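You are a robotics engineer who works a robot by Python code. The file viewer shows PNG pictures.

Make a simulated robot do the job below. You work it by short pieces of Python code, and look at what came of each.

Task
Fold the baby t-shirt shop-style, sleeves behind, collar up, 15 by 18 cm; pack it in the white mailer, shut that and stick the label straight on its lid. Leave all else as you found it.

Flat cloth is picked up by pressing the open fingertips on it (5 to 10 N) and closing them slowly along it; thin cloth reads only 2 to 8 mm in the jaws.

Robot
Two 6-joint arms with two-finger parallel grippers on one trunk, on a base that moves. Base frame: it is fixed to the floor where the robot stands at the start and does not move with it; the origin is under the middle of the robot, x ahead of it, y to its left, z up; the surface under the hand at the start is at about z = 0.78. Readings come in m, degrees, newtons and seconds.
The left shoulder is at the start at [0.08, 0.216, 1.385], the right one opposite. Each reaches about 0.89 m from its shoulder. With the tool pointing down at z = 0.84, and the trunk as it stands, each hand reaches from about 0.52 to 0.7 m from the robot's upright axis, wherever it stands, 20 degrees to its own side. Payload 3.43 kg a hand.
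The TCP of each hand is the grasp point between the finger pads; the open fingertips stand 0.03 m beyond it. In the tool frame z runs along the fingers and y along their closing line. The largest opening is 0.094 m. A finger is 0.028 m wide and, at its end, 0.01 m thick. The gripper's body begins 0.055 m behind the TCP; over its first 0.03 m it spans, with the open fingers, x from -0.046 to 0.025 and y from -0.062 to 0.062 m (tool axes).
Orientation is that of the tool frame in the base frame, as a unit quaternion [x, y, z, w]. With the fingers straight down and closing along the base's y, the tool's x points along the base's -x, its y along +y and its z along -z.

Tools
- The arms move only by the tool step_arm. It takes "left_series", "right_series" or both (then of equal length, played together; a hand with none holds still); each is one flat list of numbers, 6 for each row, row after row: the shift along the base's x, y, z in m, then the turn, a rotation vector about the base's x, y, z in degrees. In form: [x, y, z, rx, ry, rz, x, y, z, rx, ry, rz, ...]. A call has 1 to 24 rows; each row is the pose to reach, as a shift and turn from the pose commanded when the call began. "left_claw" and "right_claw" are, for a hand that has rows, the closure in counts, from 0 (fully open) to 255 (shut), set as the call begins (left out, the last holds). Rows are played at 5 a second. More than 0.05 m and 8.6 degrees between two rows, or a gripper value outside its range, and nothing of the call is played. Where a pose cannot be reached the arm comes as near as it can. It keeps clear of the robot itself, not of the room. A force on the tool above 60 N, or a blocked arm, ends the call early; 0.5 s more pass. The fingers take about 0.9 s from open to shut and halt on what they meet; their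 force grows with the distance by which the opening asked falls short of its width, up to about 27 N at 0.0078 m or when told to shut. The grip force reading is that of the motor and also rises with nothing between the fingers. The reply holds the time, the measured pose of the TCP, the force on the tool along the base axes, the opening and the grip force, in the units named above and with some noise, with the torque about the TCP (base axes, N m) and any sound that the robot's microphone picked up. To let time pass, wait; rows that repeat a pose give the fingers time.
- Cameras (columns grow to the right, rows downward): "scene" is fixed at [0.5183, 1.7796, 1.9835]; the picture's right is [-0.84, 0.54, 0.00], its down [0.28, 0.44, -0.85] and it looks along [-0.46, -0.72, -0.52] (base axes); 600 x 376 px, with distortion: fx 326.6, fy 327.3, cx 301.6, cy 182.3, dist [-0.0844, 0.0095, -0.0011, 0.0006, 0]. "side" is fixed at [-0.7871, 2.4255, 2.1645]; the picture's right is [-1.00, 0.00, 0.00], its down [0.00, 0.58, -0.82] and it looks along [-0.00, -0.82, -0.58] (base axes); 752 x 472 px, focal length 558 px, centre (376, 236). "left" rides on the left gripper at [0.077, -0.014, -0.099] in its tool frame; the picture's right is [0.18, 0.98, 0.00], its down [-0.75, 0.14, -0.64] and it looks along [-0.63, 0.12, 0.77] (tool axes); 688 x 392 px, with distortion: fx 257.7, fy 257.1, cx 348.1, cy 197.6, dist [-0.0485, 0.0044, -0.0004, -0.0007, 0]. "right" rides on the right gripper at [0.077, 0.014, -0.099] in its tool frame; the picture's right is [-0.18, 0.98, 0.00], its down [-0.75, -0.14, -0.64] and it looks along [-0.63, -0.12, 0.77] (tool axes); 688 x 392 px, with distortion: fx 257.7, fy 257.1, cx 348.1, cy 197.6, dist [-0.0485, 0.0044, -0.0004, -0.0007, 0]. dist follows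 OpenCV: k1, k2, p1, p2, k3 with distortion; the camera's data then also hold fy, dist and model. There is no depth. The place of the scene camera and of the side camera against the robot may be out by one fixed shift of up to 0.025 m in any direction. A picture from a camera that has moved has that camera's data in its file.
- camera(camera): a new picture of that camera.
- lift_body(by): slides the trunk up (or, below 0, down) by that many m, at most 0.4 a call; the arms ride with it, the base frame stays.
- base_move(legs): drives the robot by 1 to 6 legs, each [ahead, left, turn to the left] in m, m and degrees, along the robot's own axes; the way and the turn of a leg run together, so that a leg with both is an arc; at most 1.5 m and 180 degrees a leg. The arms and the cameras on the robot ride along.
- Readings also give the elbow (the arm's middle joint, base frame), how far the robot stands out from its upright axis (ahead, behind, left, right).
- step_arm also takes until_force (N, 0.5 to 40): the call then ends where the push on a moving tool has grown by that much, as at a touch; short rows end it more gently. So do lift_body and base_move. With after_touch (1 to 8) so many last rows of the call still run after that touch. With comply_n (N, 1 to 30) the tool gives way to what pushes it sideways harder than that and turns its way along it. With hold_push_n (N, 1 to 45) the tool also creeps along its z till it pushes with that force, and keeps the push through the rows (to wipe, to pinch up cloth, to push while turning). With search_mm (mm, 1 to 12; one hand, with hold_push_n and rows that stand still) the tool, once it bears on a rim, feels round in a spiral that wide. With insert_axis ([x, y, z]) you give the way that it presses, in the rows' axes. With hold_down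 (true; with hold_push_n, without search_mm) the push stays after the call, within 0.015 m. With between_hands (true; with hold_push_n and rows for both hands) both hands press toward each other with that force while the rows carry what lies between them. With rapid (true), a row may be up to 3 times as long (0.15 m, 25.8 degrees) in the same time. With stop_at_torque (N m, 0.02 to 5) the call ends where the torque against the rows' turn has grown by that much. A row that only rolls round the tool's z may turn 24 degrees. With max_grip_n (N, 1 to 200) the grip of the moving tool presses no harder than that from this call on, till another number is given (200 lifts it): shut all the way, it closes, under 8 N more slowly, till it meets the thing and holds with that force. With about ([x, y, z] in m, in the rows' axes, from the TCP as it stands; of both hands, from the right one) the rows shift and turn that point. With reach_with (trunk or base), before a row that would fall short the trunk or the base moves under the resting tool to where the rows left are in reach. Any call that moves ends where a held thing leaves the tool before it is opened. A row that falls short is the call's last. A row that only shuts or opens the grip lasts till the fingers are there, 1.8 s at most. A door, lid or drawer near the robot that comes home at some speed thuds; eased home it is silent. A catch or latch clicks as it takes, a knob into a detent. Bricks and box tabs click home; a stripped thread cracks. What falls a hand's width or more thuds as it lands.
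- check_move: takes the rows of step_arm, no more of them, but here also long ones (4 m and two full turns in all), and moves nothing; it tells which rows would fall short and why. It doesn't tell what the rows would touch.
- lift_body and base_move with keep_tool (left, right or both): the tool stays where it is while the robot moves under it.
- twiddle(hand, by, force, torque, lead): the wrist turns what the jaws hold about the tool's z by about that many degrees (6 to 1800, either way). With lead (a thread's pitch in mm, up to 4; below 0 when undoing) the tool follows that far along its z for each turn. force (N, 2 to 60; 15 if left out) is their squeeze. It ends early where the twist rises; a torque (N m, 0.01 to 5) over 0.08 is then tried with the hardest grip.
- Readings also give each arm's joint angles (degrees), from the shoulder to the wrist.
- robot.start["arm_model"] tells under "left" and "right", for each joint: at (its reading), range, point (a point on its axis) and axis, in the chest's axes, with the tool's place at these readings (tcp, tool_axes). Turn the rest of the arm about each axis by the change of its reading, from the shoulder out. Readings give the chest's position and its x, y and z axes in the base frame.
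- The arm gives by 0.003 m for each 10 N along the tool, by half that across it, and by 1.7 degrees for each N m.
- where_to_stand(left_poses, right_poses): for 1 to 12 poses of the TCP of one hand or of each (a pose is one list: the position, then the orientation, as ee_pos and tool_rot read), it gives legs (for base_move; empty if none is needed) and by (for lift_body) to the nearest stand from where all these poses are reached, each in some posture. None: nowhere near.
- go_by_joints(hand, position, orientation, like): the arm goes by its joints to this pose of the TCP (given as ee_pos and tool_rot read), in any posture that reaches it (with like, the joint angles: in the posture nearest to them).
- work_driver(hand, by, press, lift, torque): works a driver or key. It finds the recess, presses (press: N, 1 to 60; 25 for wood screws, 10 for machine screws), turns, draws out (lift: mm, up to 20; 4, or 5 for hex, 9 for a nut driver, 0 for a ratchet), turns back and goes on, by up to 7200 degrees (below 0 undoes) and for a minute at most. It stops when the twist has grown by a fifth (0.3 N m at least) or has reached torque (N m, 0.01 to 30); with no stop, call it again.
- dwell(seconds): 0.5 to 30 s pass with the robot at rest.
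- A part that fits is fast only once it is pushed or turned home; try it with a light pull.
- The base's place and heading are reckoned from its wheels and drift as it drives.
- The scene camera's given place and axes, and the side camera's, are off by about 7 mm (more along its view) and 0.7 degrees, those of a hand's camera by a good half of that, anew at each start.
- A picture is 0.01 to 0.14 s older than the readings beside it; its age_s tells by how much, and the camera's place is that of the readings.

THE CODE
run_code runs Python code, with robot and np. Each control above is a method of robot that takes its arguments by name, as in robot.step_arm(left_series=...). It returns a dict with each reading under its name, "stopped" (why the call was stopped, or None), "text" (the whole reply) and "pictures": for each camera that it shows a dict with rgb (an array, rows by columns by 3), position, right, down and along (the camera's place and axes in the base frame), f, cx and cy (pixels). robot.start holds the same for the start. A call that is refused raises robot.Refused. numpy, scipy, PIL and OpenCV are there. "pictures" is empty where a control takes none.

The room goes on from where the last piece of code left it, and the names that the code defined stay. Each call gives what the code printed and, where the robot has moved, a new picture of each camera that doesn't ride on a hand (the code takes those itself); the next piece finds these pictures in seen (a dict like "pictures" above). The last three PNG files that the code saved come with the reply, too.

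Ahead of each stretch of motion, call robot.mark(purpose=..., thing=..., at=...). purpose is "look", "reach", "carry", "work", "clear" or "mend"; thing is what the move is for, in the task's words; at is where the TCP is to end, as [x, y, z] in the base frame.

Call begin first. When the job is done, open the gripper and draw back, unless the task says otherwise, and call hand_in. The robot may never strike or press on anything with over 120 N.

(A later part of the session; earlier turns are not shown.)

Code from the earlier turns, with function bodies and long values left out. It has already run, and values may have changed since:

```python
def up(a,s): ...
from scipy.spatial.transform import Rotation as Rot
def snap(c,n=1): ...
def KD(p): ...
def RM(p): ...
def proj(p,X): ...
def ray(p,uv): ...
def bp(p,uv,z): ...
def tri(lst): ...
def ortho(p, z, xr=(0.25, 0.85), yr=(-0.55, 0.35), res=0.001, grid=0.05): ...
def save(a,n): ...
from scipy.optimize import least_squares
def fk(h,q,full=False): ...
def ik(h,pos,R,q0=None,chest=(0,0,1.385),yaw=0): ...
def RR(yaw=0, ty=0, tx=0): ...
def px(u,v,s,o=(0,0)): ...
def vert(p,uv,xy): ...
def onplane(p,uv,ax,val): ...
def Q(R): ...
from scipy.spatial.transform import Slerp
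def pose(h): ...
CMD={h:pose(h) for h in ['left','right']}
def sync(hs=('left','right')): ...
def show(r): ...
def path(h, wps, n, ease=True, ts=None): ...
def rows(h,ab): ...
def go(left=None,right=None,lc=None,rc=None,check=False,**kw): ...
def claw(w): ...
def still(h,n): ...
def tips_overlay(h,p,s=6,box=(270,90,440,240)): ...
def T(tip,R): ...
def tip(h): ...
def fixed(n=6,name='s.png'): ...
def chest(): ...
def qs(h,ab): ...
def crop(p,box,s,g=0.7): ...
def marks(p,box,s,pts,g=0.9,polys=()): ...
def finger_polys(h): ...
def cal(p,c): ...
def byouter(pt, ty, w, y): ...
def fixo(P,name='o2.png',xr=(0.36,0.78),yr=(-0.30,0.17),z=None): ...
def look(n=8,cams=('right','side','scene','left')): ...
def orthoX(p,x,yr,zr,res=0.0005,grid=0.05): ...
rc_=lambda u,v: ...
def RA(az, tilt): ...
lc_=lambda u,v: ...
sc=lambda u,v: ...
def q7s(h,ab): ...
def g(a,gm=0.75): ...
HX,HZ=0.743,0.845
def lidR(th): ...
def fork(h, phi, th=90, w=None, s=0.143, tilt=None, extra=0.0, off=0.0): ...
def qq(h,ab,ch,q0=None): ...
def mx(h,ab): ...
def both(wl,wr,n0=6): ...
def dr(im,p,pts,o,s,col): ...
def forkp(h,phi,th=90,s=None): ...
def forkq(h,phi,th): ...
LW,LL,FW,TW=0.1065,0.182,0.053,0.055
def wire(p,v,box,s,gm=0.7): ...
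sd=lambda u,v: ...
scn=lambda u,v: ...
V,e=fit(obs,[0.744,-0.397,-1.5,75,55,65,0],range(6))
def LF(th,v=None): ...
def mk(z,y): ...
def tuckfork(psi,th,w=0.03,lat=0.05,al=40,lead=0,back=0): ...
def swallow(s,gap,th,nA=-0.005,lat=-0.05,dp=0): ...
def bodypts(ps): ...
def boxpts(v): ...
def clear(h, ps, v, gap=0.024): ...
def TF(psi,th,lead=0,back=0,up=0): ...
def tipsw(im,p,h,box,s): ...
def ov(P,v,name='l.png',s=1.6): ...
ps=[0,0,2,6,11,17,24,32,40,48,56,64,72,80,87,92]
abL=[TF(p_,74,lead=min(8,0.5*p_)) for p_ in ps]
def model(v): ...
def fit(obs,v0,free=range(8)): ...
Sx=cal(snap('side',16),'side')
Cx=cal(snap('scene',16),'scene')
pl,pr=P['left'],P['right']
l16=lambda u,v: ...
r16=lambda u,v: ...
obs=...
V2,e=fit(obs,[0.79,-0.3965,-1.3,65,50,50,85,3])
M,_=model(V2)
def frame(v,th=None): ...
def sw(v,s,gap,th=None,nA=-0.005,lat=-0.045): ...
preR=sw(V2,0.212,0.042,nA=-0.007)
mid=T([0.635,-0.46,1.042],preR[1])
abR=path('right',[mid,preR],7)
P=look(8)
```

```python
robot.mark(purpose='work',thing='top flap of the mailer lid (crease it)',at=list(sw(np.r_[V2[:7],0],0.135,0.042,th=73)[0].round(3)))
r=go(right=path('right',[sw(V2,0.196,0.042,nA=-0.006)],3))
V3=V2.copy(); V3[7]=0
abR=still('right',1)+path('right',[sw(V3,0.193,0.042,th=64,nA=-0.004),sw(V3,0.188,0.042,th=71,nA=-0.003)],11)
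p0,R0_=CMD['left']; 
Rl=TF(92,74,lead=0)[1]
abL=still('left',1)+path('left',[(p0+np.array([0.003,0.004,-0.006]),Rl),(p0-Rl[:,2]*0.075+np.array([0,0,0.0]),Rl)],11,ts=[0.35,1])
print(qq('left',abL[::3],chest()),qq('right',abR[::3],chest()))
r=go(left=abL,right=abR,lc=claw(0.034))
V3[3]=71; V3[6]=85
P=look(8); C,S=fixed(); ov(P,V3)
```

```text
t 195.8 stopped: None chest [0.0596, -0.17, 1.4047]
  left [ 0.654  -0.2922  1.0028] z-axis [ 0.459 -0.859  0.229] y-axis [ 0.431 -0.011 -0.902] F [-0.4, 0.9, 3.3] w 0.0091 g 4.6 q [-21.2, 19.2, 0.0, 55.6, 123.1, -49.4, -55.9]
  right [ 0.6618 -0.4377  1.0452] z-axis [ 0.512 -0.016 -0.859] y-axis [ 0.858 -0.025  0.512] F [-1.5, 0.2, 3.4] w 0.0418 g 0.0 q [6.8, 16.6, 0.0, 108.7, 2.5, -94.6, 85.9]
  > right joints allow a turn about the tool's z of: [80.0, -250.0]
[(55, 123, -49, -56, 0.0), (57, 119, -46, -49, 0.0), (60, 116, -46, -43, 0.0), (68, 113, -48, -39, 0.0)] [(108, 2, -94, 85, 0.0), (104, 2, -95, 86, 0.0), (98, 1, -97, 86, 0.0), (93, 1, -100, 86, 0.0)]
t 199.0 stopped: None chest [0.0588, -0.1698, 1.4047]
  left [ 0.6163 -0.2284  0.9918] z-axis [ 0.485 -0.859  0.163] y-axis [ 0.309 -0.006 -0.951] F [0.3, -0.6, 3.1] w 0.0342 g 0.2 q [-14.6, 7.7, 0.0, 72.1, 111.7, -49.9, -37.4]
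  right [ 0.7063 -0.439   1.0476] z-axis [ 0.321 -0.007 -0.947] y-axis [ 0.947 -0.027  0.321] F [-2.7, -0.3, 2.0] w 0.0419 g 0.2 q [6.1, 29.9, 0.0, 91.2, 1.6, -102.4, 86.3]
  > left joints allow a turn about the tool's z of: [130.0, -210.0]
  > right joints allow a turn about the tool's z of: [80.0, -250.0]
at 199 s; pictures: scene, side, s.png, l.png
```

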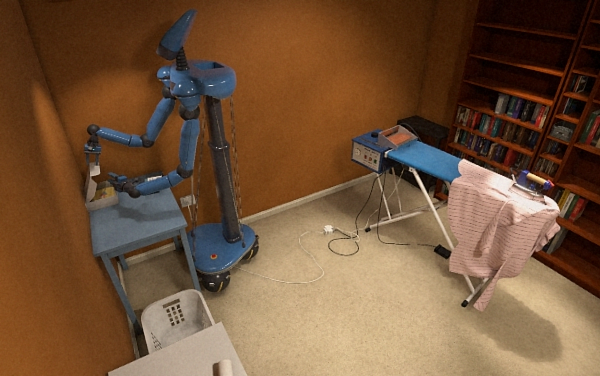

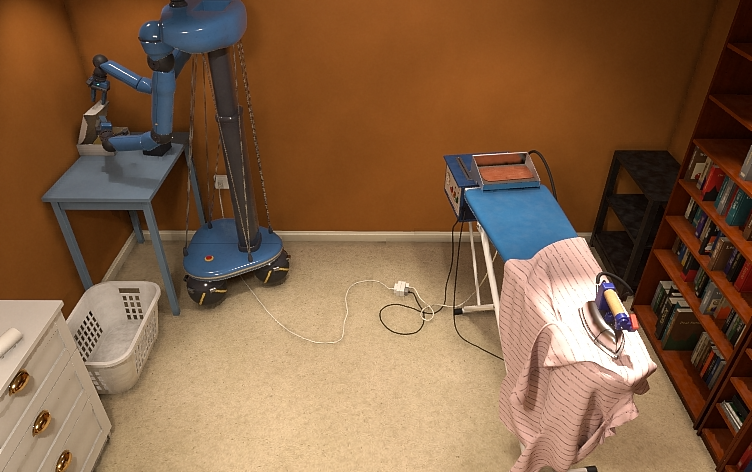

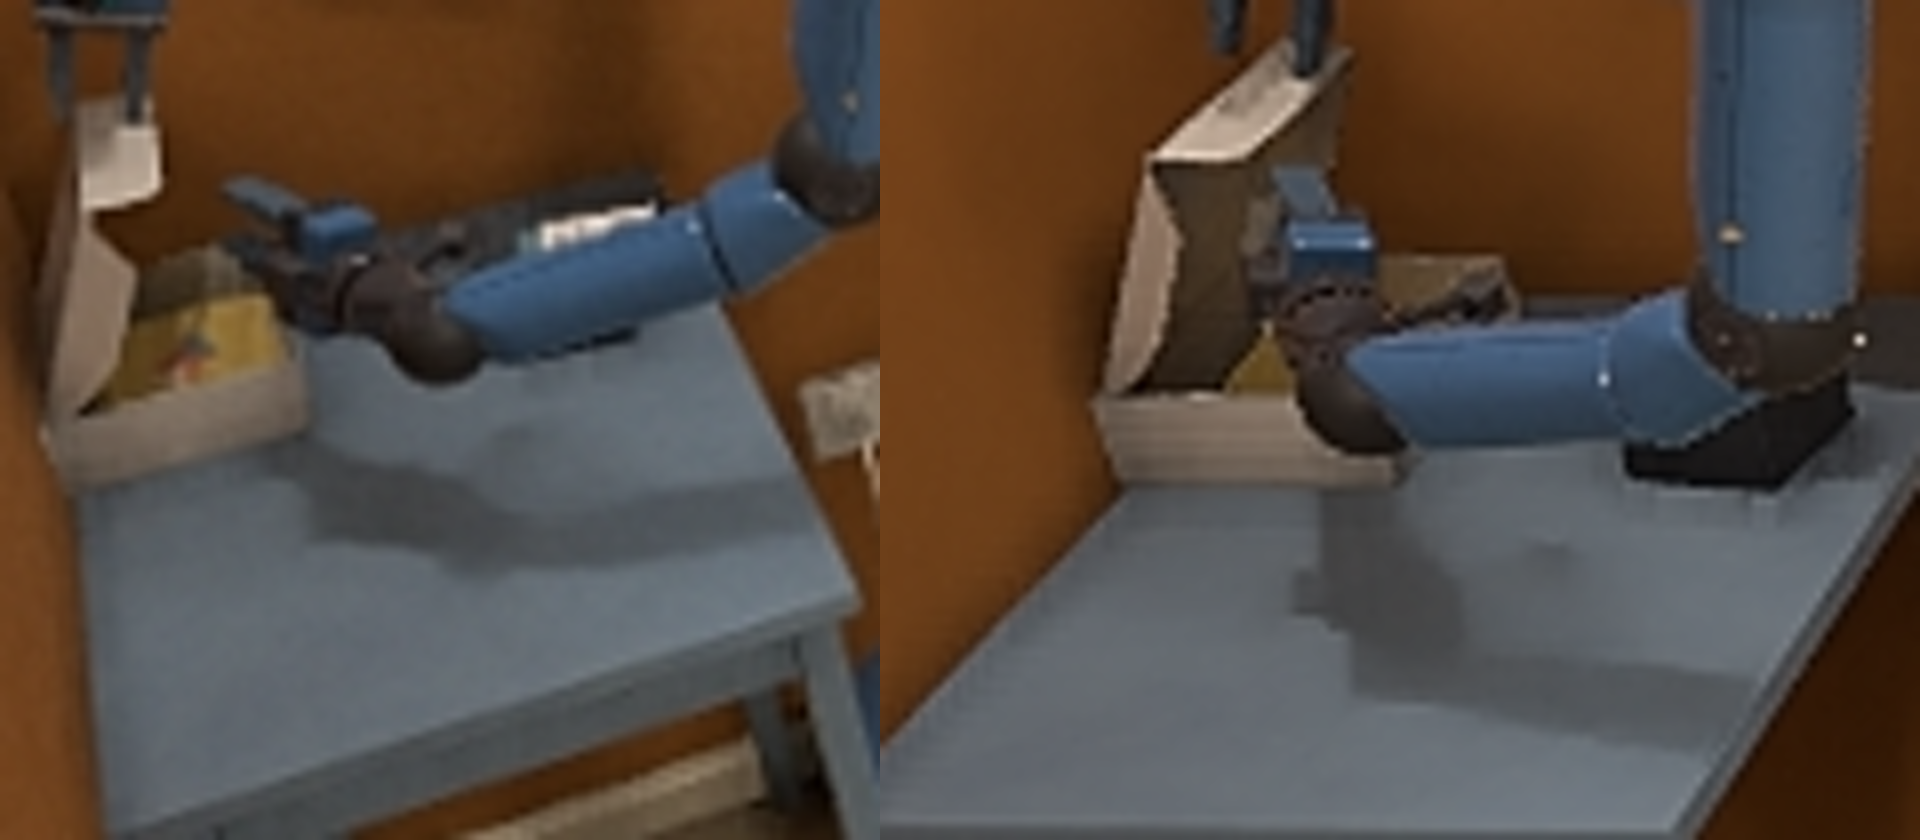

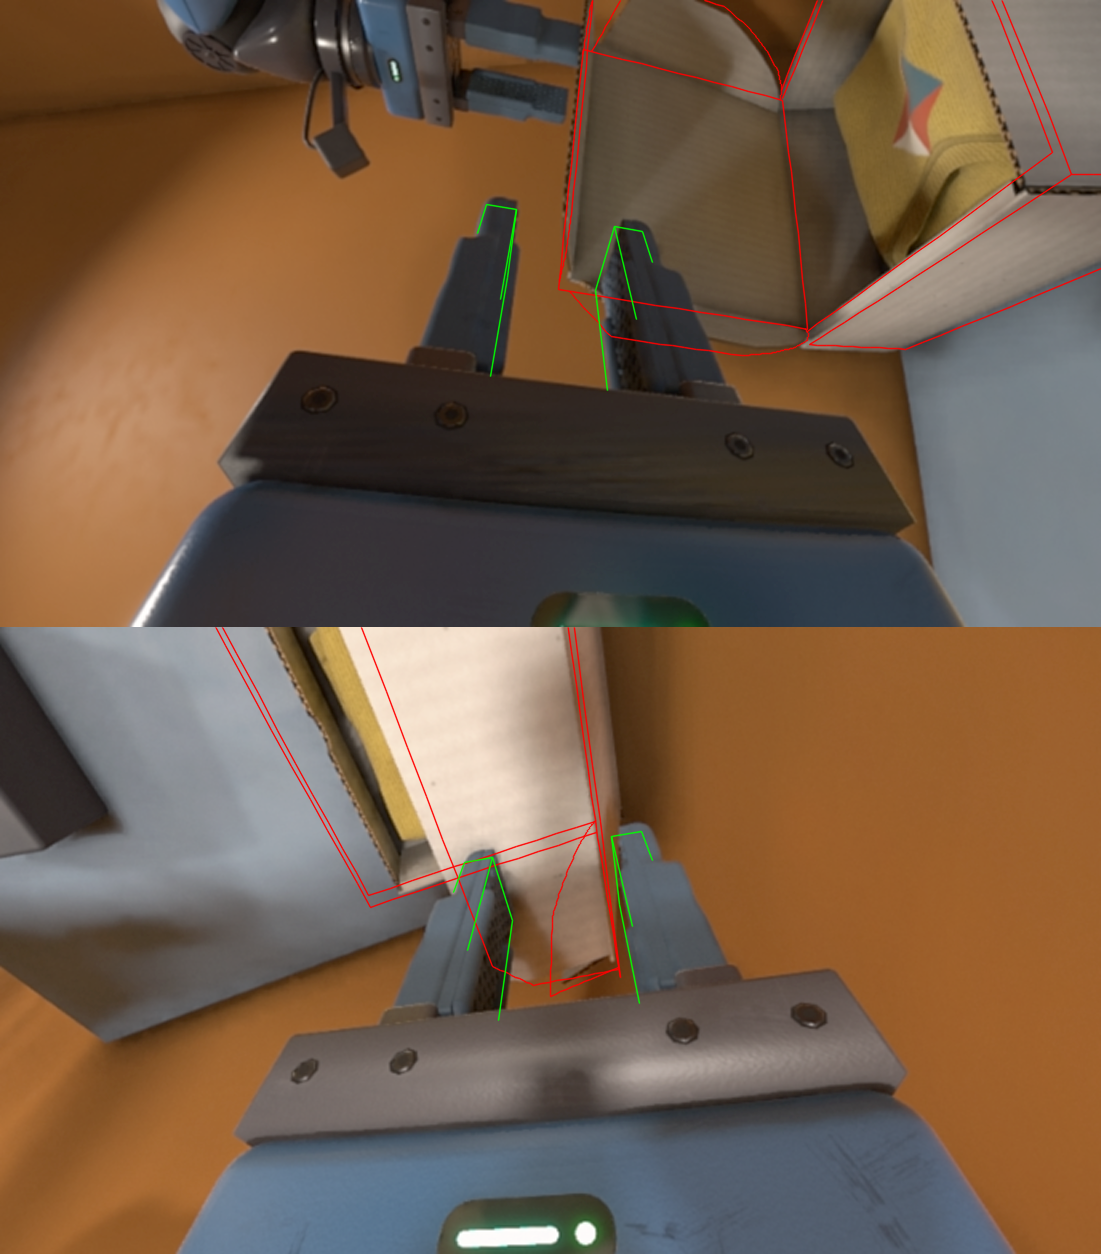

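```python
Sx=cal(snap('side',16),'side'); Cx=cal(snap('scene',16),'scene'); pl,pr=P['left'],P['right']
obs=[(Sx,'blo',sd(1093,402)),(Sx,'blb',sd(1117,485)),(Sx,'flb',sd(1393,487)),(Sx,'tl',sd(1148,160)),(Sx,'lt',sd(1180,237)),(Sx,'fro',sd(1500,258)),
     (Cx,'blb',scn(67,490)),(Cx,'flb',scn(310,427)),(Cx,'tl',scn(80,210)),(Cx,'lt',scn(135,270)),
     (pr,'fro',r16(402,893)),(pr,'tr',r16(612,958)),(pl,'hr',l16(780,110)),(pl,'blo',l16(803,347)),(pl,'flo',l16(1018,192)),(pl,'tl',l16(570,277))]
V4,e=fit(obs,[0.81,-0.3965,-1.3,65,50,50,70,0],[0,1,2,3,4]); print(V4.round(4),e)
M,_=model(V4); print(M['H'].round(4),M['tl'].round(4),M['tr'].round(4))
H,e_,d,n=frame(V4); pos,R=pose('right')
for sg in (1,-1):
    x=pos+R@np.array([0,sg*0.021,0.03])-H; print('finger',sg,'s',round(x@d,4),'n',round(x@n,4))
ov(P,V4,'a.png')
save(np.hstack([wire(Sx,V4,(65,85,150,170),10),wire(Cx,V4,(70,140,155,225),10)]),'b.png')
```

```text
[ 0.8154 -0.396  -0.4621 63.1805 50.1589 50.     70.      0.    ] [1.8 1.3 2.3 0.3 1.  3.2 1.5 1.6 0.3 0.6 4.3 3.1 5.6 2.6 1.2 3.3]
[ 0.8154 -0.396   0.845 ] [ 0.7341 -0.2889  1.0074] [ 0.7324 -0.5019  1.0074]
finger 1 s 0.1972 n -0.0109
finger -1 s 0.2031 n 0.0306
at 199 s; pictures: a.png, b.png
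```

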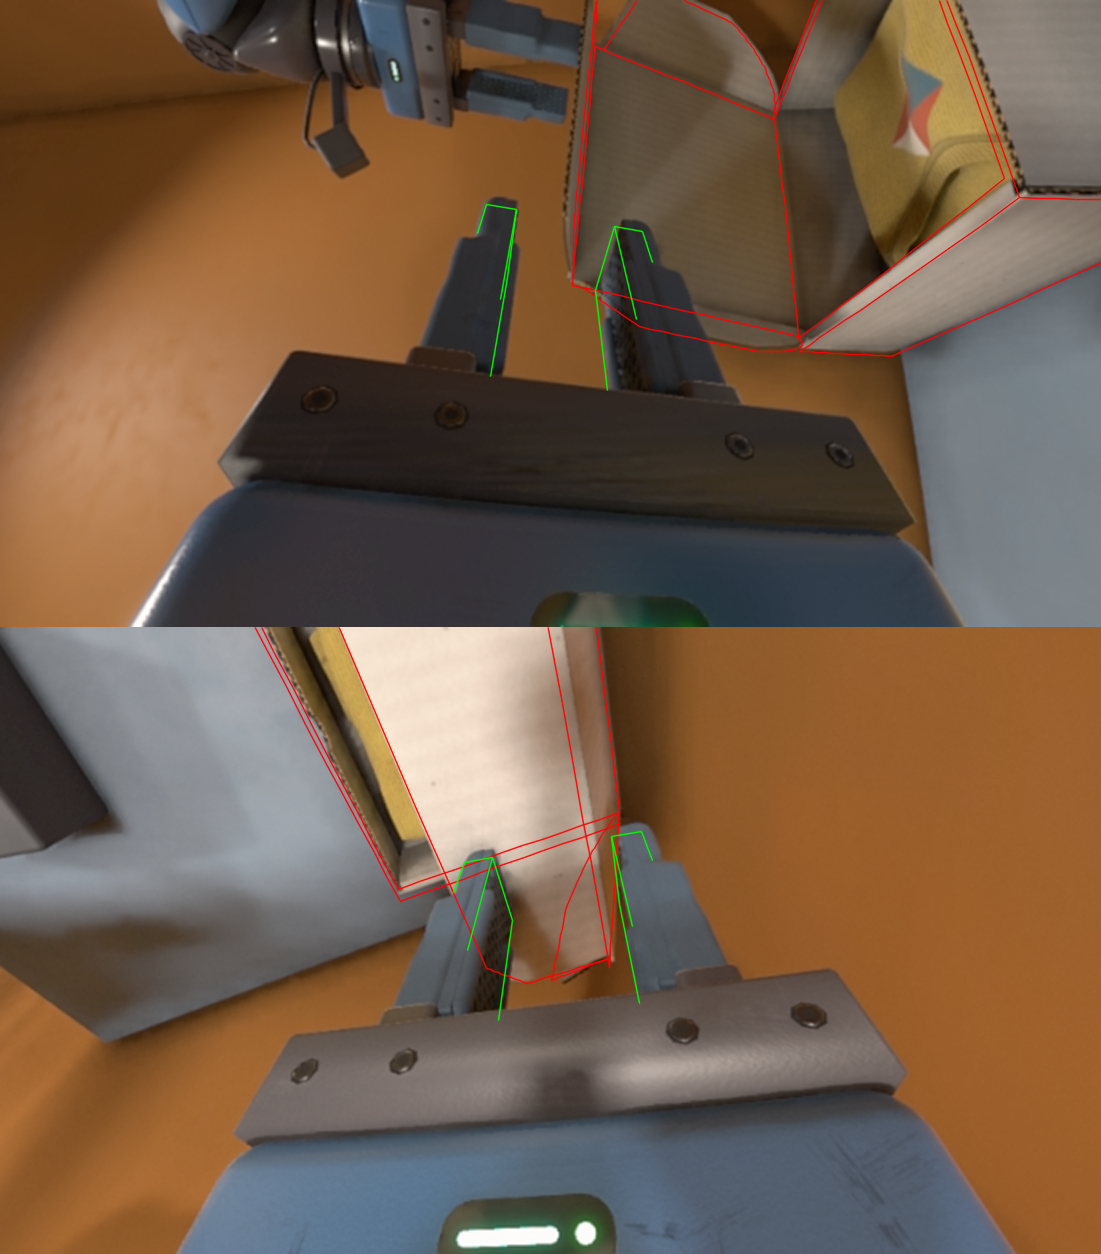

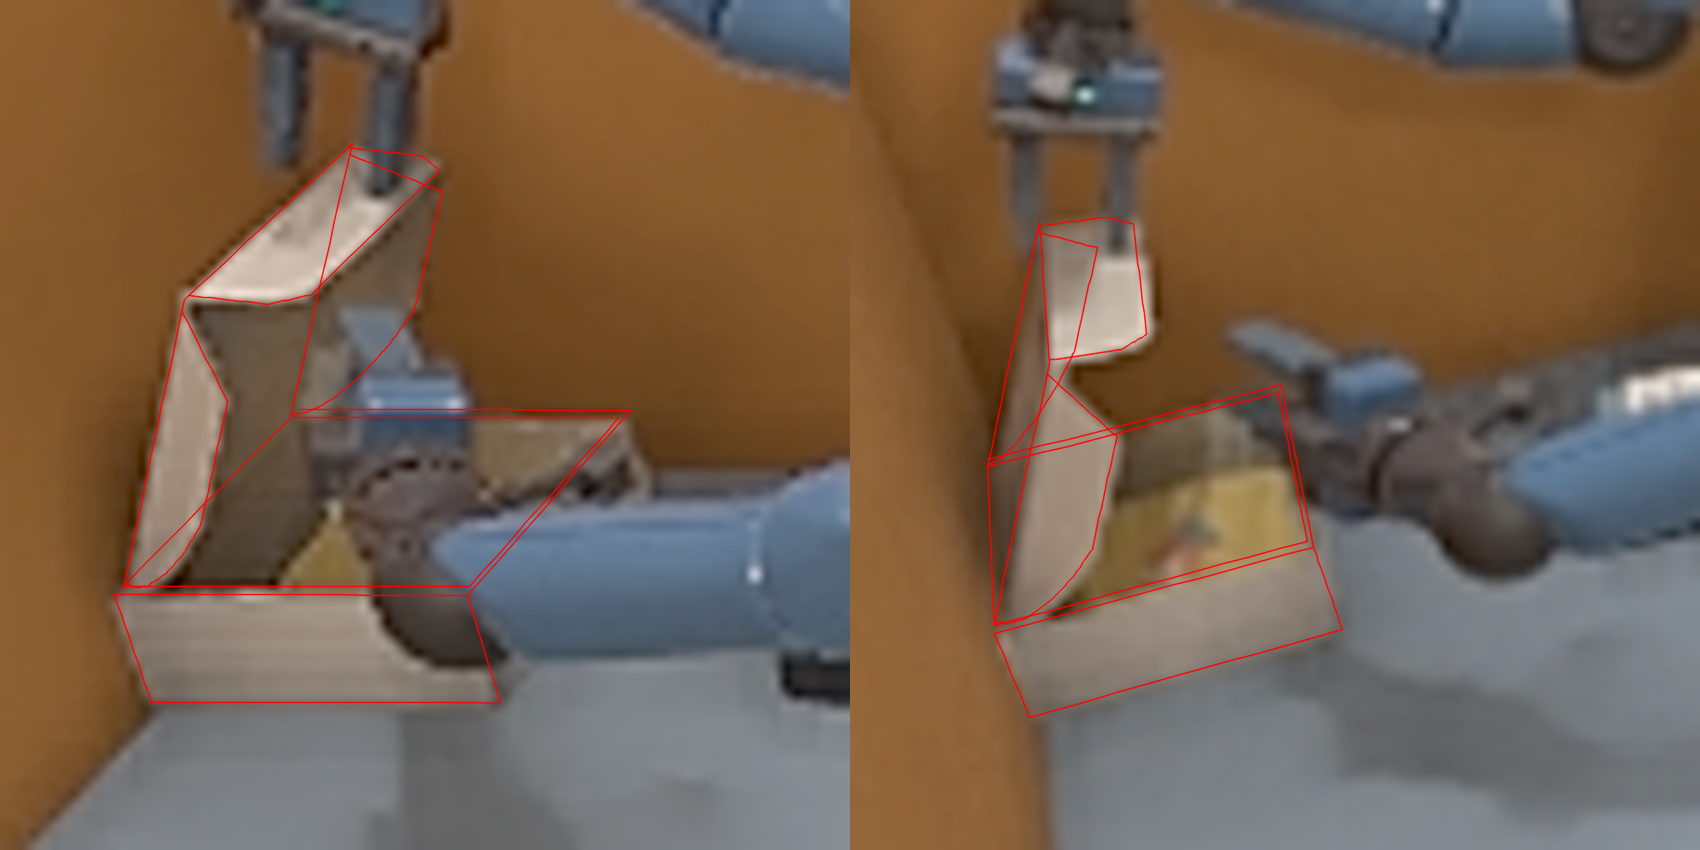

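```python
def sw2(v,s,gap,th,tht,nA,lat=-0.043):
    H,e,d,n=frame(v,th); _,_,d2,n2=frame(v,tht)
    return T(H+d*s+n*nA+n2*gap/2+e*lat,mk(-d2,-n2))
V4[1]=-0.397
wp=[sw2(V4,0.183,0.042,63.4,69,-0.010),sw2(V4,0.166,0.042,65,68,-0.005),sw2(V4,0.148,0.042,68,69,-0.003),sw2(V4,0.132,0.042,70,70,-0.003)]
abR=path('right',wp,12); print(qq('right',abR[::3],chest()))
r=go(right=abR,until_force=16)
V4[3]=70; V4[6]=133
P=look(8); C,S=fixed(); ov(P,V4)
```

```text
[(90, 1, -100, 86, 0.0), (89, 2, -96, 84, 0.0), (84, 2, -92, 84, 0.0), (78, 1, -89, 84, 0.0)]
t 202.3 stopped: None chest [0.0589, -0.1699, 1.4047]
  left [ 0.6166 -0.2287  0.9918] z-axis [ 0.484 -0.859  0.166] y-axis [ 0.31  -0.009 -0.951] F [0.3, -0.8, 3.0] w 0.0342 g 0.1 q [-14.7, 7.7, 0.0, 72.0, 111.8, -49.9, -37.6]
  right [ 0.7426 -0.4394  0.993 ] z-axis [ 0.343  0.001 -0.94 ] y-axis [ 0.939 -0.01   0.342] F [-1.1, 0.2, 3.4] w 0.0426 g 1.5 q [5.9, 32.0, 0.0, 77.0, 2.0, -89.1, 85.0]
  > right joints allow a turn about the tool's z of: [80.0, -250.0]
at 202 s; pictures: scene, side, s.png, l.png
```

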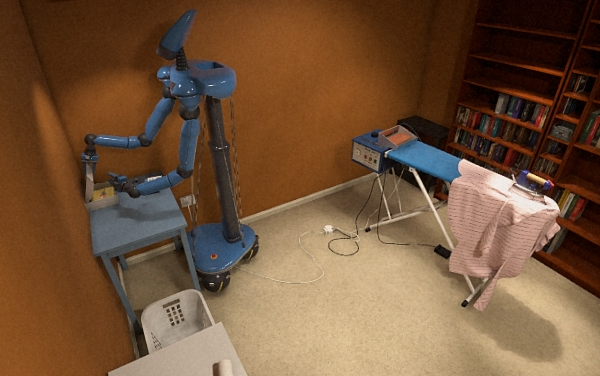

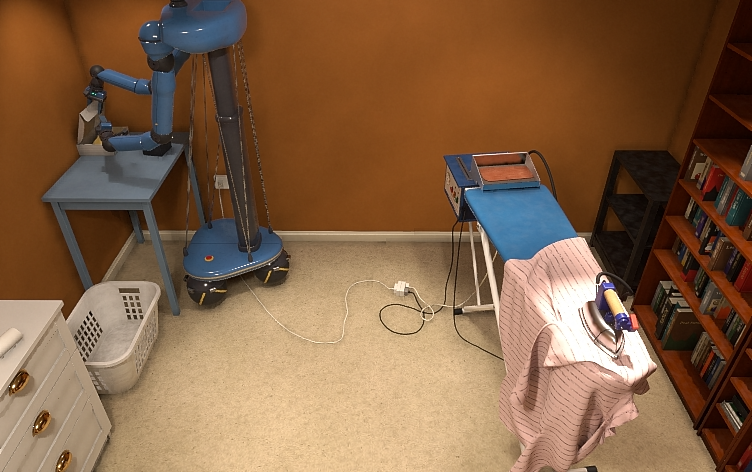

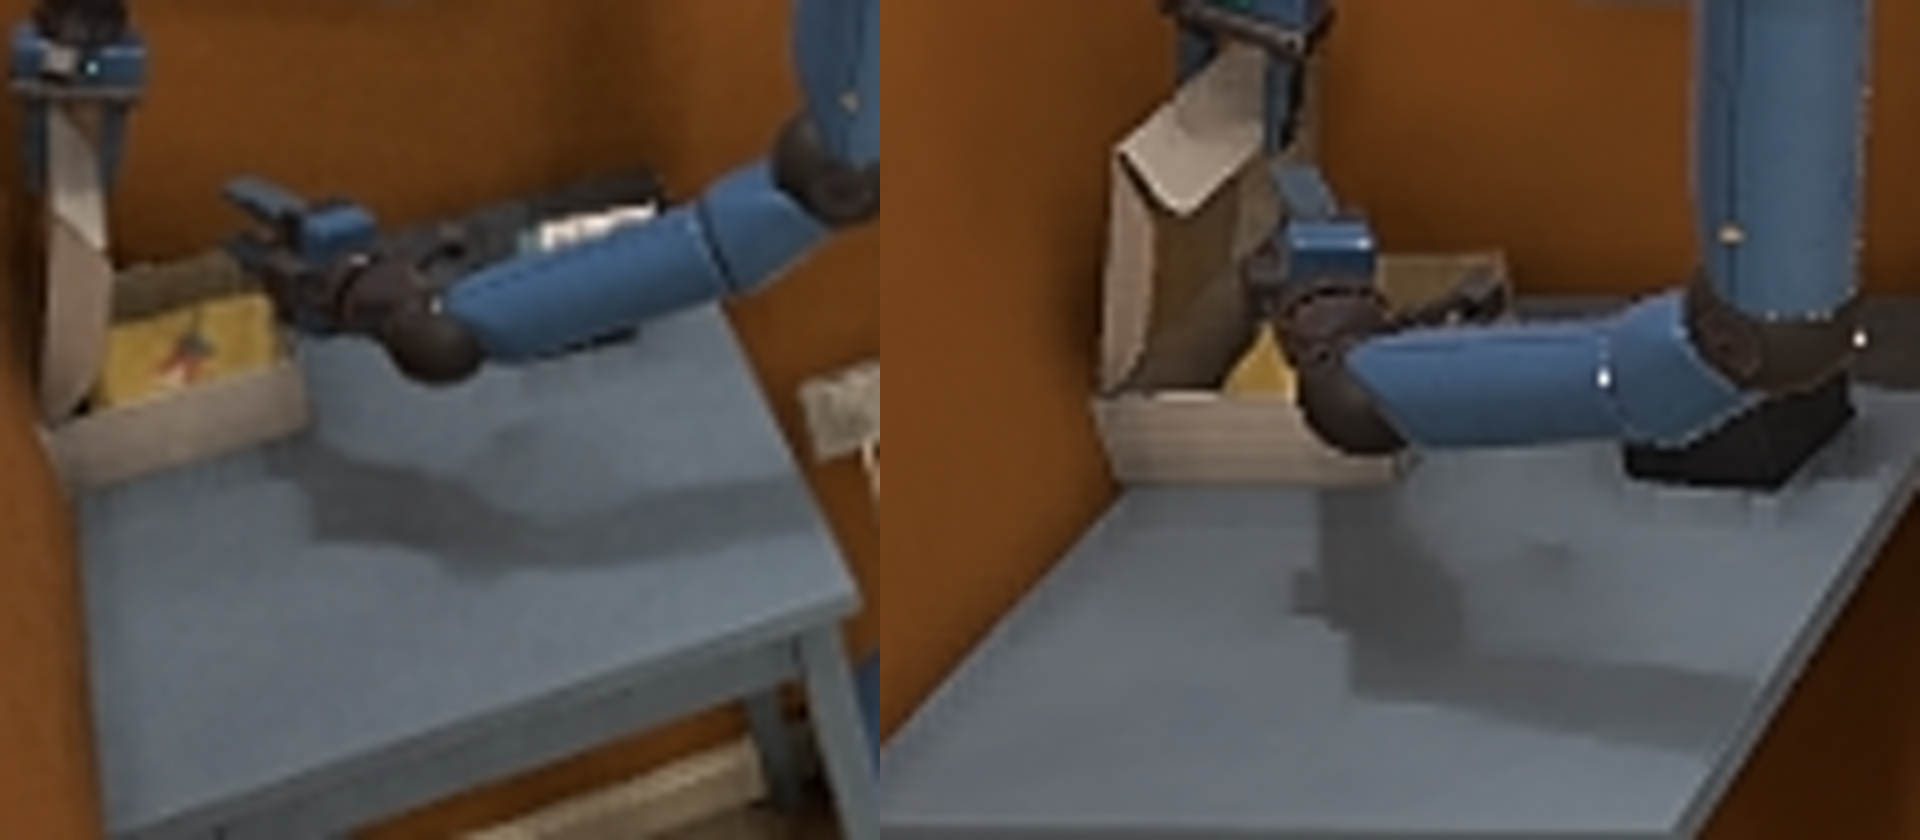

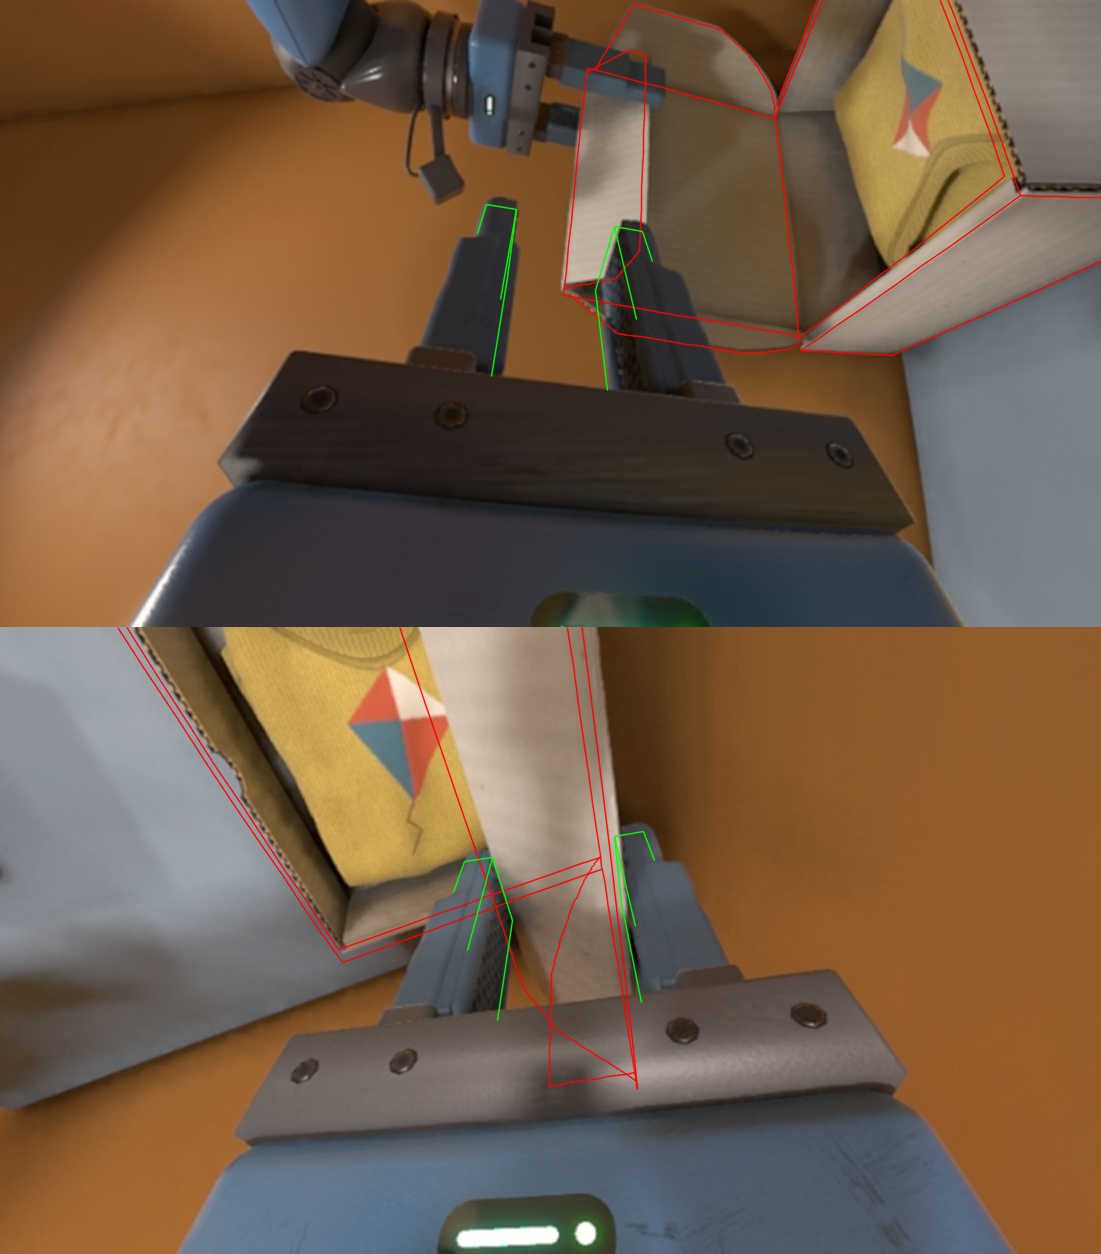

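```python
p0,R0r=CMD['right']
robot.mark(purpose='carry',thing='mailer (clear of the side wall)',at=list((p0+[-0.002,0.04,0]).round(3)))
r=go(right=path('right',[(p0+np.array([-0.002,0.04,0]),R0r)],7))
V4[0]-=0.002; V4[1]+=0.04
robot.mark(purpose='clear',thing='top flap of the mailer lid',at=list(sw2(V4,0.215,0.085,70,70,-0.010)[0].round(3)))
abR=still('right',1)+path('right',[sw2(V4,0.134,0.085,70,70,-0.010)],4)
r=go(right=abR,rc=claw(0.085))
V4[6]=85
P=look(8); C,S=fixed(); ov(P,V4)
```

```text
t 204.1 stopped: None chest [0.0598, -0.17, 1.4047]
  left [ 0.6172 -0.2287  0.9914] z-axis [ 0.484 -0.859  0.166] y-axis [ 0.31  -0.009 -0.951] F [0.3, -0.8, 3.0] w 0.0342 g 0.0 q [-14.7, 7.7, 0.0, 72.0, 111.8, -49.9, -37.6]
  right [ 0.7413 -0.3996  0.9912] z-axis [ 0.34   0.002 -0.94 ] y-axis [ 0.94  -0.007  0.34 ] F [0.8, -1.2, -0.5] w 0.0427 g 2.0 q [1.6, 31.3, 0.0, 78.1, 0.5, -89.4, 89.0]
  > right joints allow a turn about the tool's z of: [80.0, -260.0]
t 206.1 stopped: None chest [0.0598, -0.1701, 1.4047]
  left [ 0.6173 -0.2288  0.9914] z-axis [ 0.484 -0.859  0.166] y-axis [ 0.31  -0.009 -0.951] F [0.3, -0.3, 3.1] w 0.0342 g 0.0 q [-14.7, 7.7, 0.0, 72.0, 111.8, -49.9, -37.6]
  right [ 0.7271 -0.3994  0.9891] z-axis [ 0.341 -0.003 -0.94 ] y-axis [ 0.94  -0.007  0.341] F [1.6, -0.1, 0.6] w 0.0853 g 0.3 q [1.6, 28.8, 0.0, 81.9, 0.3, -90.7, 89.0]
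  > right joints allow a turn about the tool's z of: [80.0, -260.0]
at 206 s; pictures: scene, side, s.png, l.png
```

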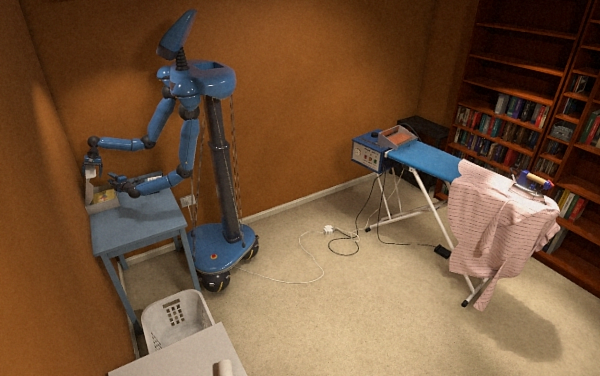

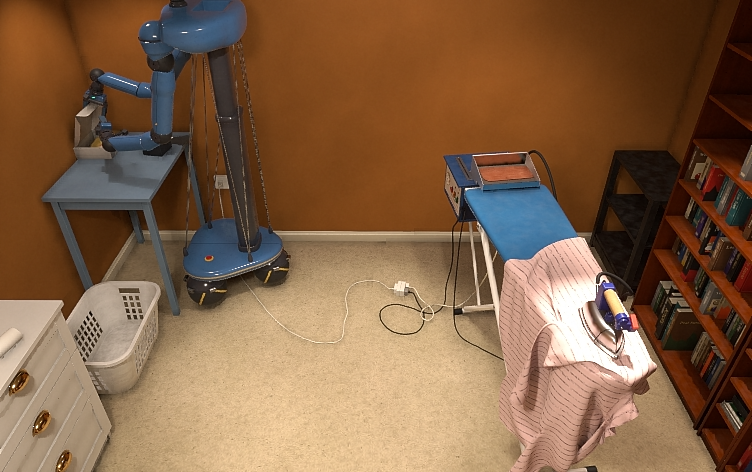

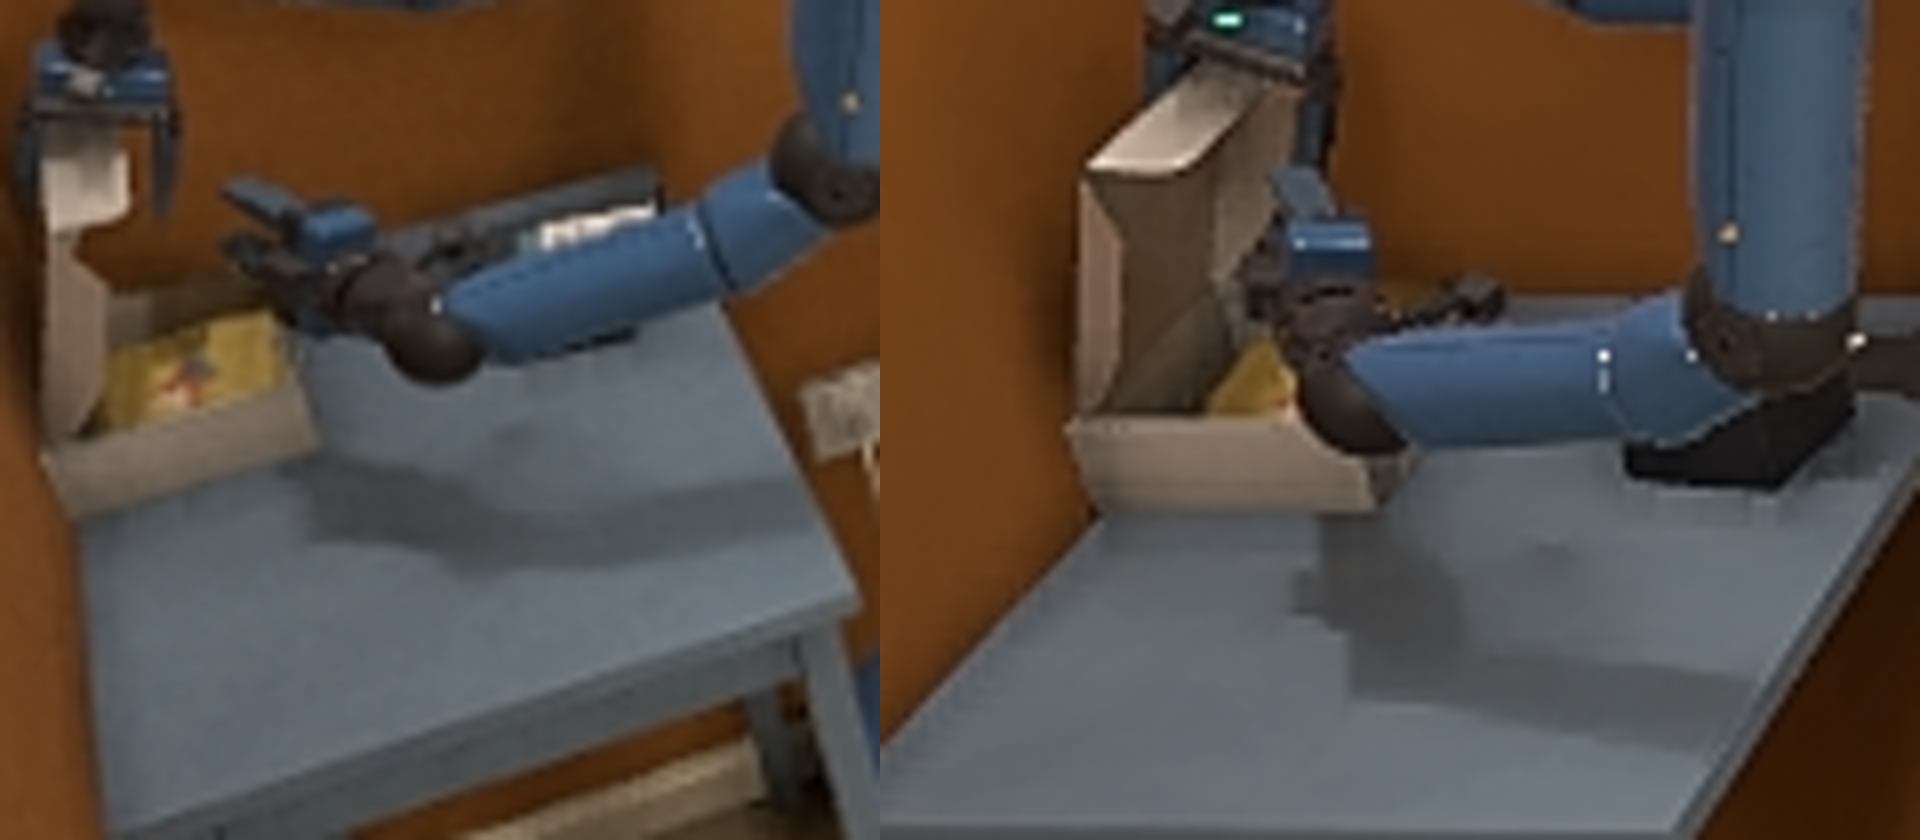

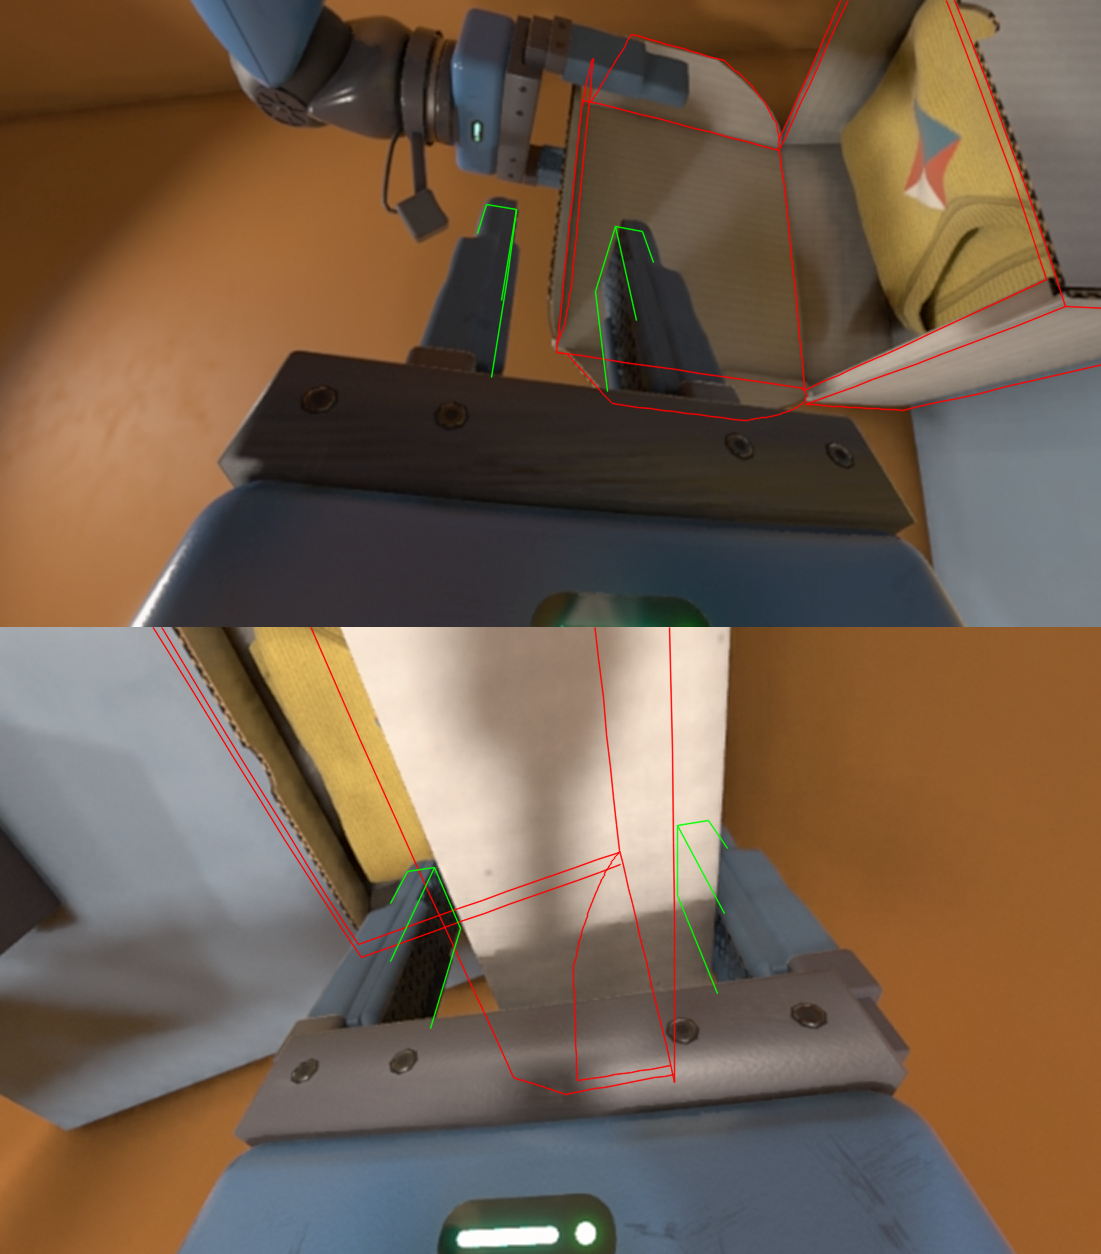

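```python
V4[0]=0.8155; V4[3]=71.5; V4[6]=77
def vblock(v,th,uA,nA,gap,rho,sA=0.14,el=None):
    # right hand: camera-side pad corner of finger A at (uA inward from the right crease, nA, sA); el = elevation of the tool
    H,e,d,n=frame(v,th); _,_,d2,n2=frame(v,th if el is None else el); ro=np.radians(rho)
    c=-np.sin(ro)*e+np.cos(ro)*n2; R=mk(-d2,-c)
    A=H+e*(-LW+uA)+d*sA+n*nA
    return T(A+c*gap/2-R[:,0]*0.014,R)
RL=mk([0.35,-0.90,-0.25],[0.1,0.2,-0.95])
def lpin(v,th,u,nn=0.036,s=0.132,R=None):
    R=RL if R is None else R
    H,e,d,n=frame(v,th); return T(H+e*(LW-u)+d*s+n*nn-R@np.array([0.013,-0.007,0]),R)
st=vblock(V4,71.5,0.004,-0.011,0.085,48); print(st[1][:,0].round(2))
midR=vblock(V4,71.5,0.025,-0.011,0.085,22,sA=0.138)
Lst=lpin(V4,71.5,-0.046)
abL,abR=both([T([0.665,-0.203,0.985],Slerp([0,1],Rot.from_matrix([CMD['left'][1],RL]))(0.5).as_matrix()),Lst],[midR,st],9)
print(len(abL),Lst[0]); print([min(clear('left',x,V4,0.0).values()) for x in abL]); print([clear('right',x,V4,0.085) for x in abR])
print(qq('left',abL[2::3]+[lpin(V4,70,0.002),lpin(V4,55,0.002),lpin(V4,40,0.002)],chest()))
print(qq('right',abR[2::3]+[vblock(V4,70,0.033,-0.002,0.05,40),vblock(V4,55,0.033,-0.002,0.05,40,el=66),vblock(V4,40,0.033,-0.002,0.05,40,el=62)],chest()))
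```

```text
[-0.7   0.67 -0.24]
9 [ 0.7428 -0.1707  0.9617]
[68, 70, 61, 51, 37, 24, 15, 11, 11]
[{'A': 5, 'B': 25, 'body': 25, 'cam': 52}, {'A': 8, 'B': 21, 'body': 26, 'cam': 53}, {'A': 11, 'B': 20, 'body': 27, 'cam': 54}, {'A': 11, 'B': 19, 'body': 29, 'cam': 55}, {'A': 12, 'B': 14, 'body': 32, 'cam': 56}, {'A': 13, 'B': 16, 'body': 35, 'cam': 57}, {'A': 12, 'B': 19, 'body': 38, 'cam': 57}, {'A': 11, 'B': 23, 'body': 39, 'cam': 58}, {'A': 11, 'B': 26, 'body': 40, 'cam': 58}]
[(74, 94, -57, -20, 0.0), (63, 83, -62, -13, 0.0), (42, 80, -63, -18, 0.0), (40, 81, -58, -18, 0.0), (44, 82, -57, -19, 0.0), (40, 85, -56, -25, 0.0)]
[(78, 2, -90, 70, 0.0), (73, 3, -90, 46, 0.0), (70, 3, -89, 31, 0.0), (75, 2, -89, 43, 0.0), (85, 3, -87, 42, 0.0), (91, 3, -81, 42, 0.0)]
at 206 s; pictures: none, as the robot has not moved
```

```python
robot.mark(purpose='reach',thing='side flaps of the mailer lid',at=list(st[0].round(3)))
r=go(left=abL,right=abR,lc=255,max_grip_n=10)
P=look(8); C,S=fixed(); ov(P,V4)
```

```text
t 208.4 stopped: None chest [0.0602, -0.1701, 1.4047]
  left [ 0.7432 -0.1708  0.9612] z-axis [ 0.349 -0.904 -0.248] y-axis [ 0.07   0.289 -0.955] F [-1.3, 1.5, 3.8] w 0.0045 g 0.0 q [-3.5, 34.1, 0.0, 41.8, 80.8, -63.3, -18.5]
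  right [ 0.7547 -0.5003  1.0045] z-axis [ 0.317 -0.002 -0.949] y-axis [0.638 0.74  0.212] F [-0.4, 0.0, -1.2] w 0.0851 g 0.0 q [11.9, 36.9, 0.0, 70.9, 3.7, -89.7, 31.1]
  > left joints allow a turn about the tool's z of: [150.0, -190.0]
  > right joints allow a turn about the tool's z of: [140.0, -200.0]
at 208 s; pictures: scene, side, s.png, l.png
```

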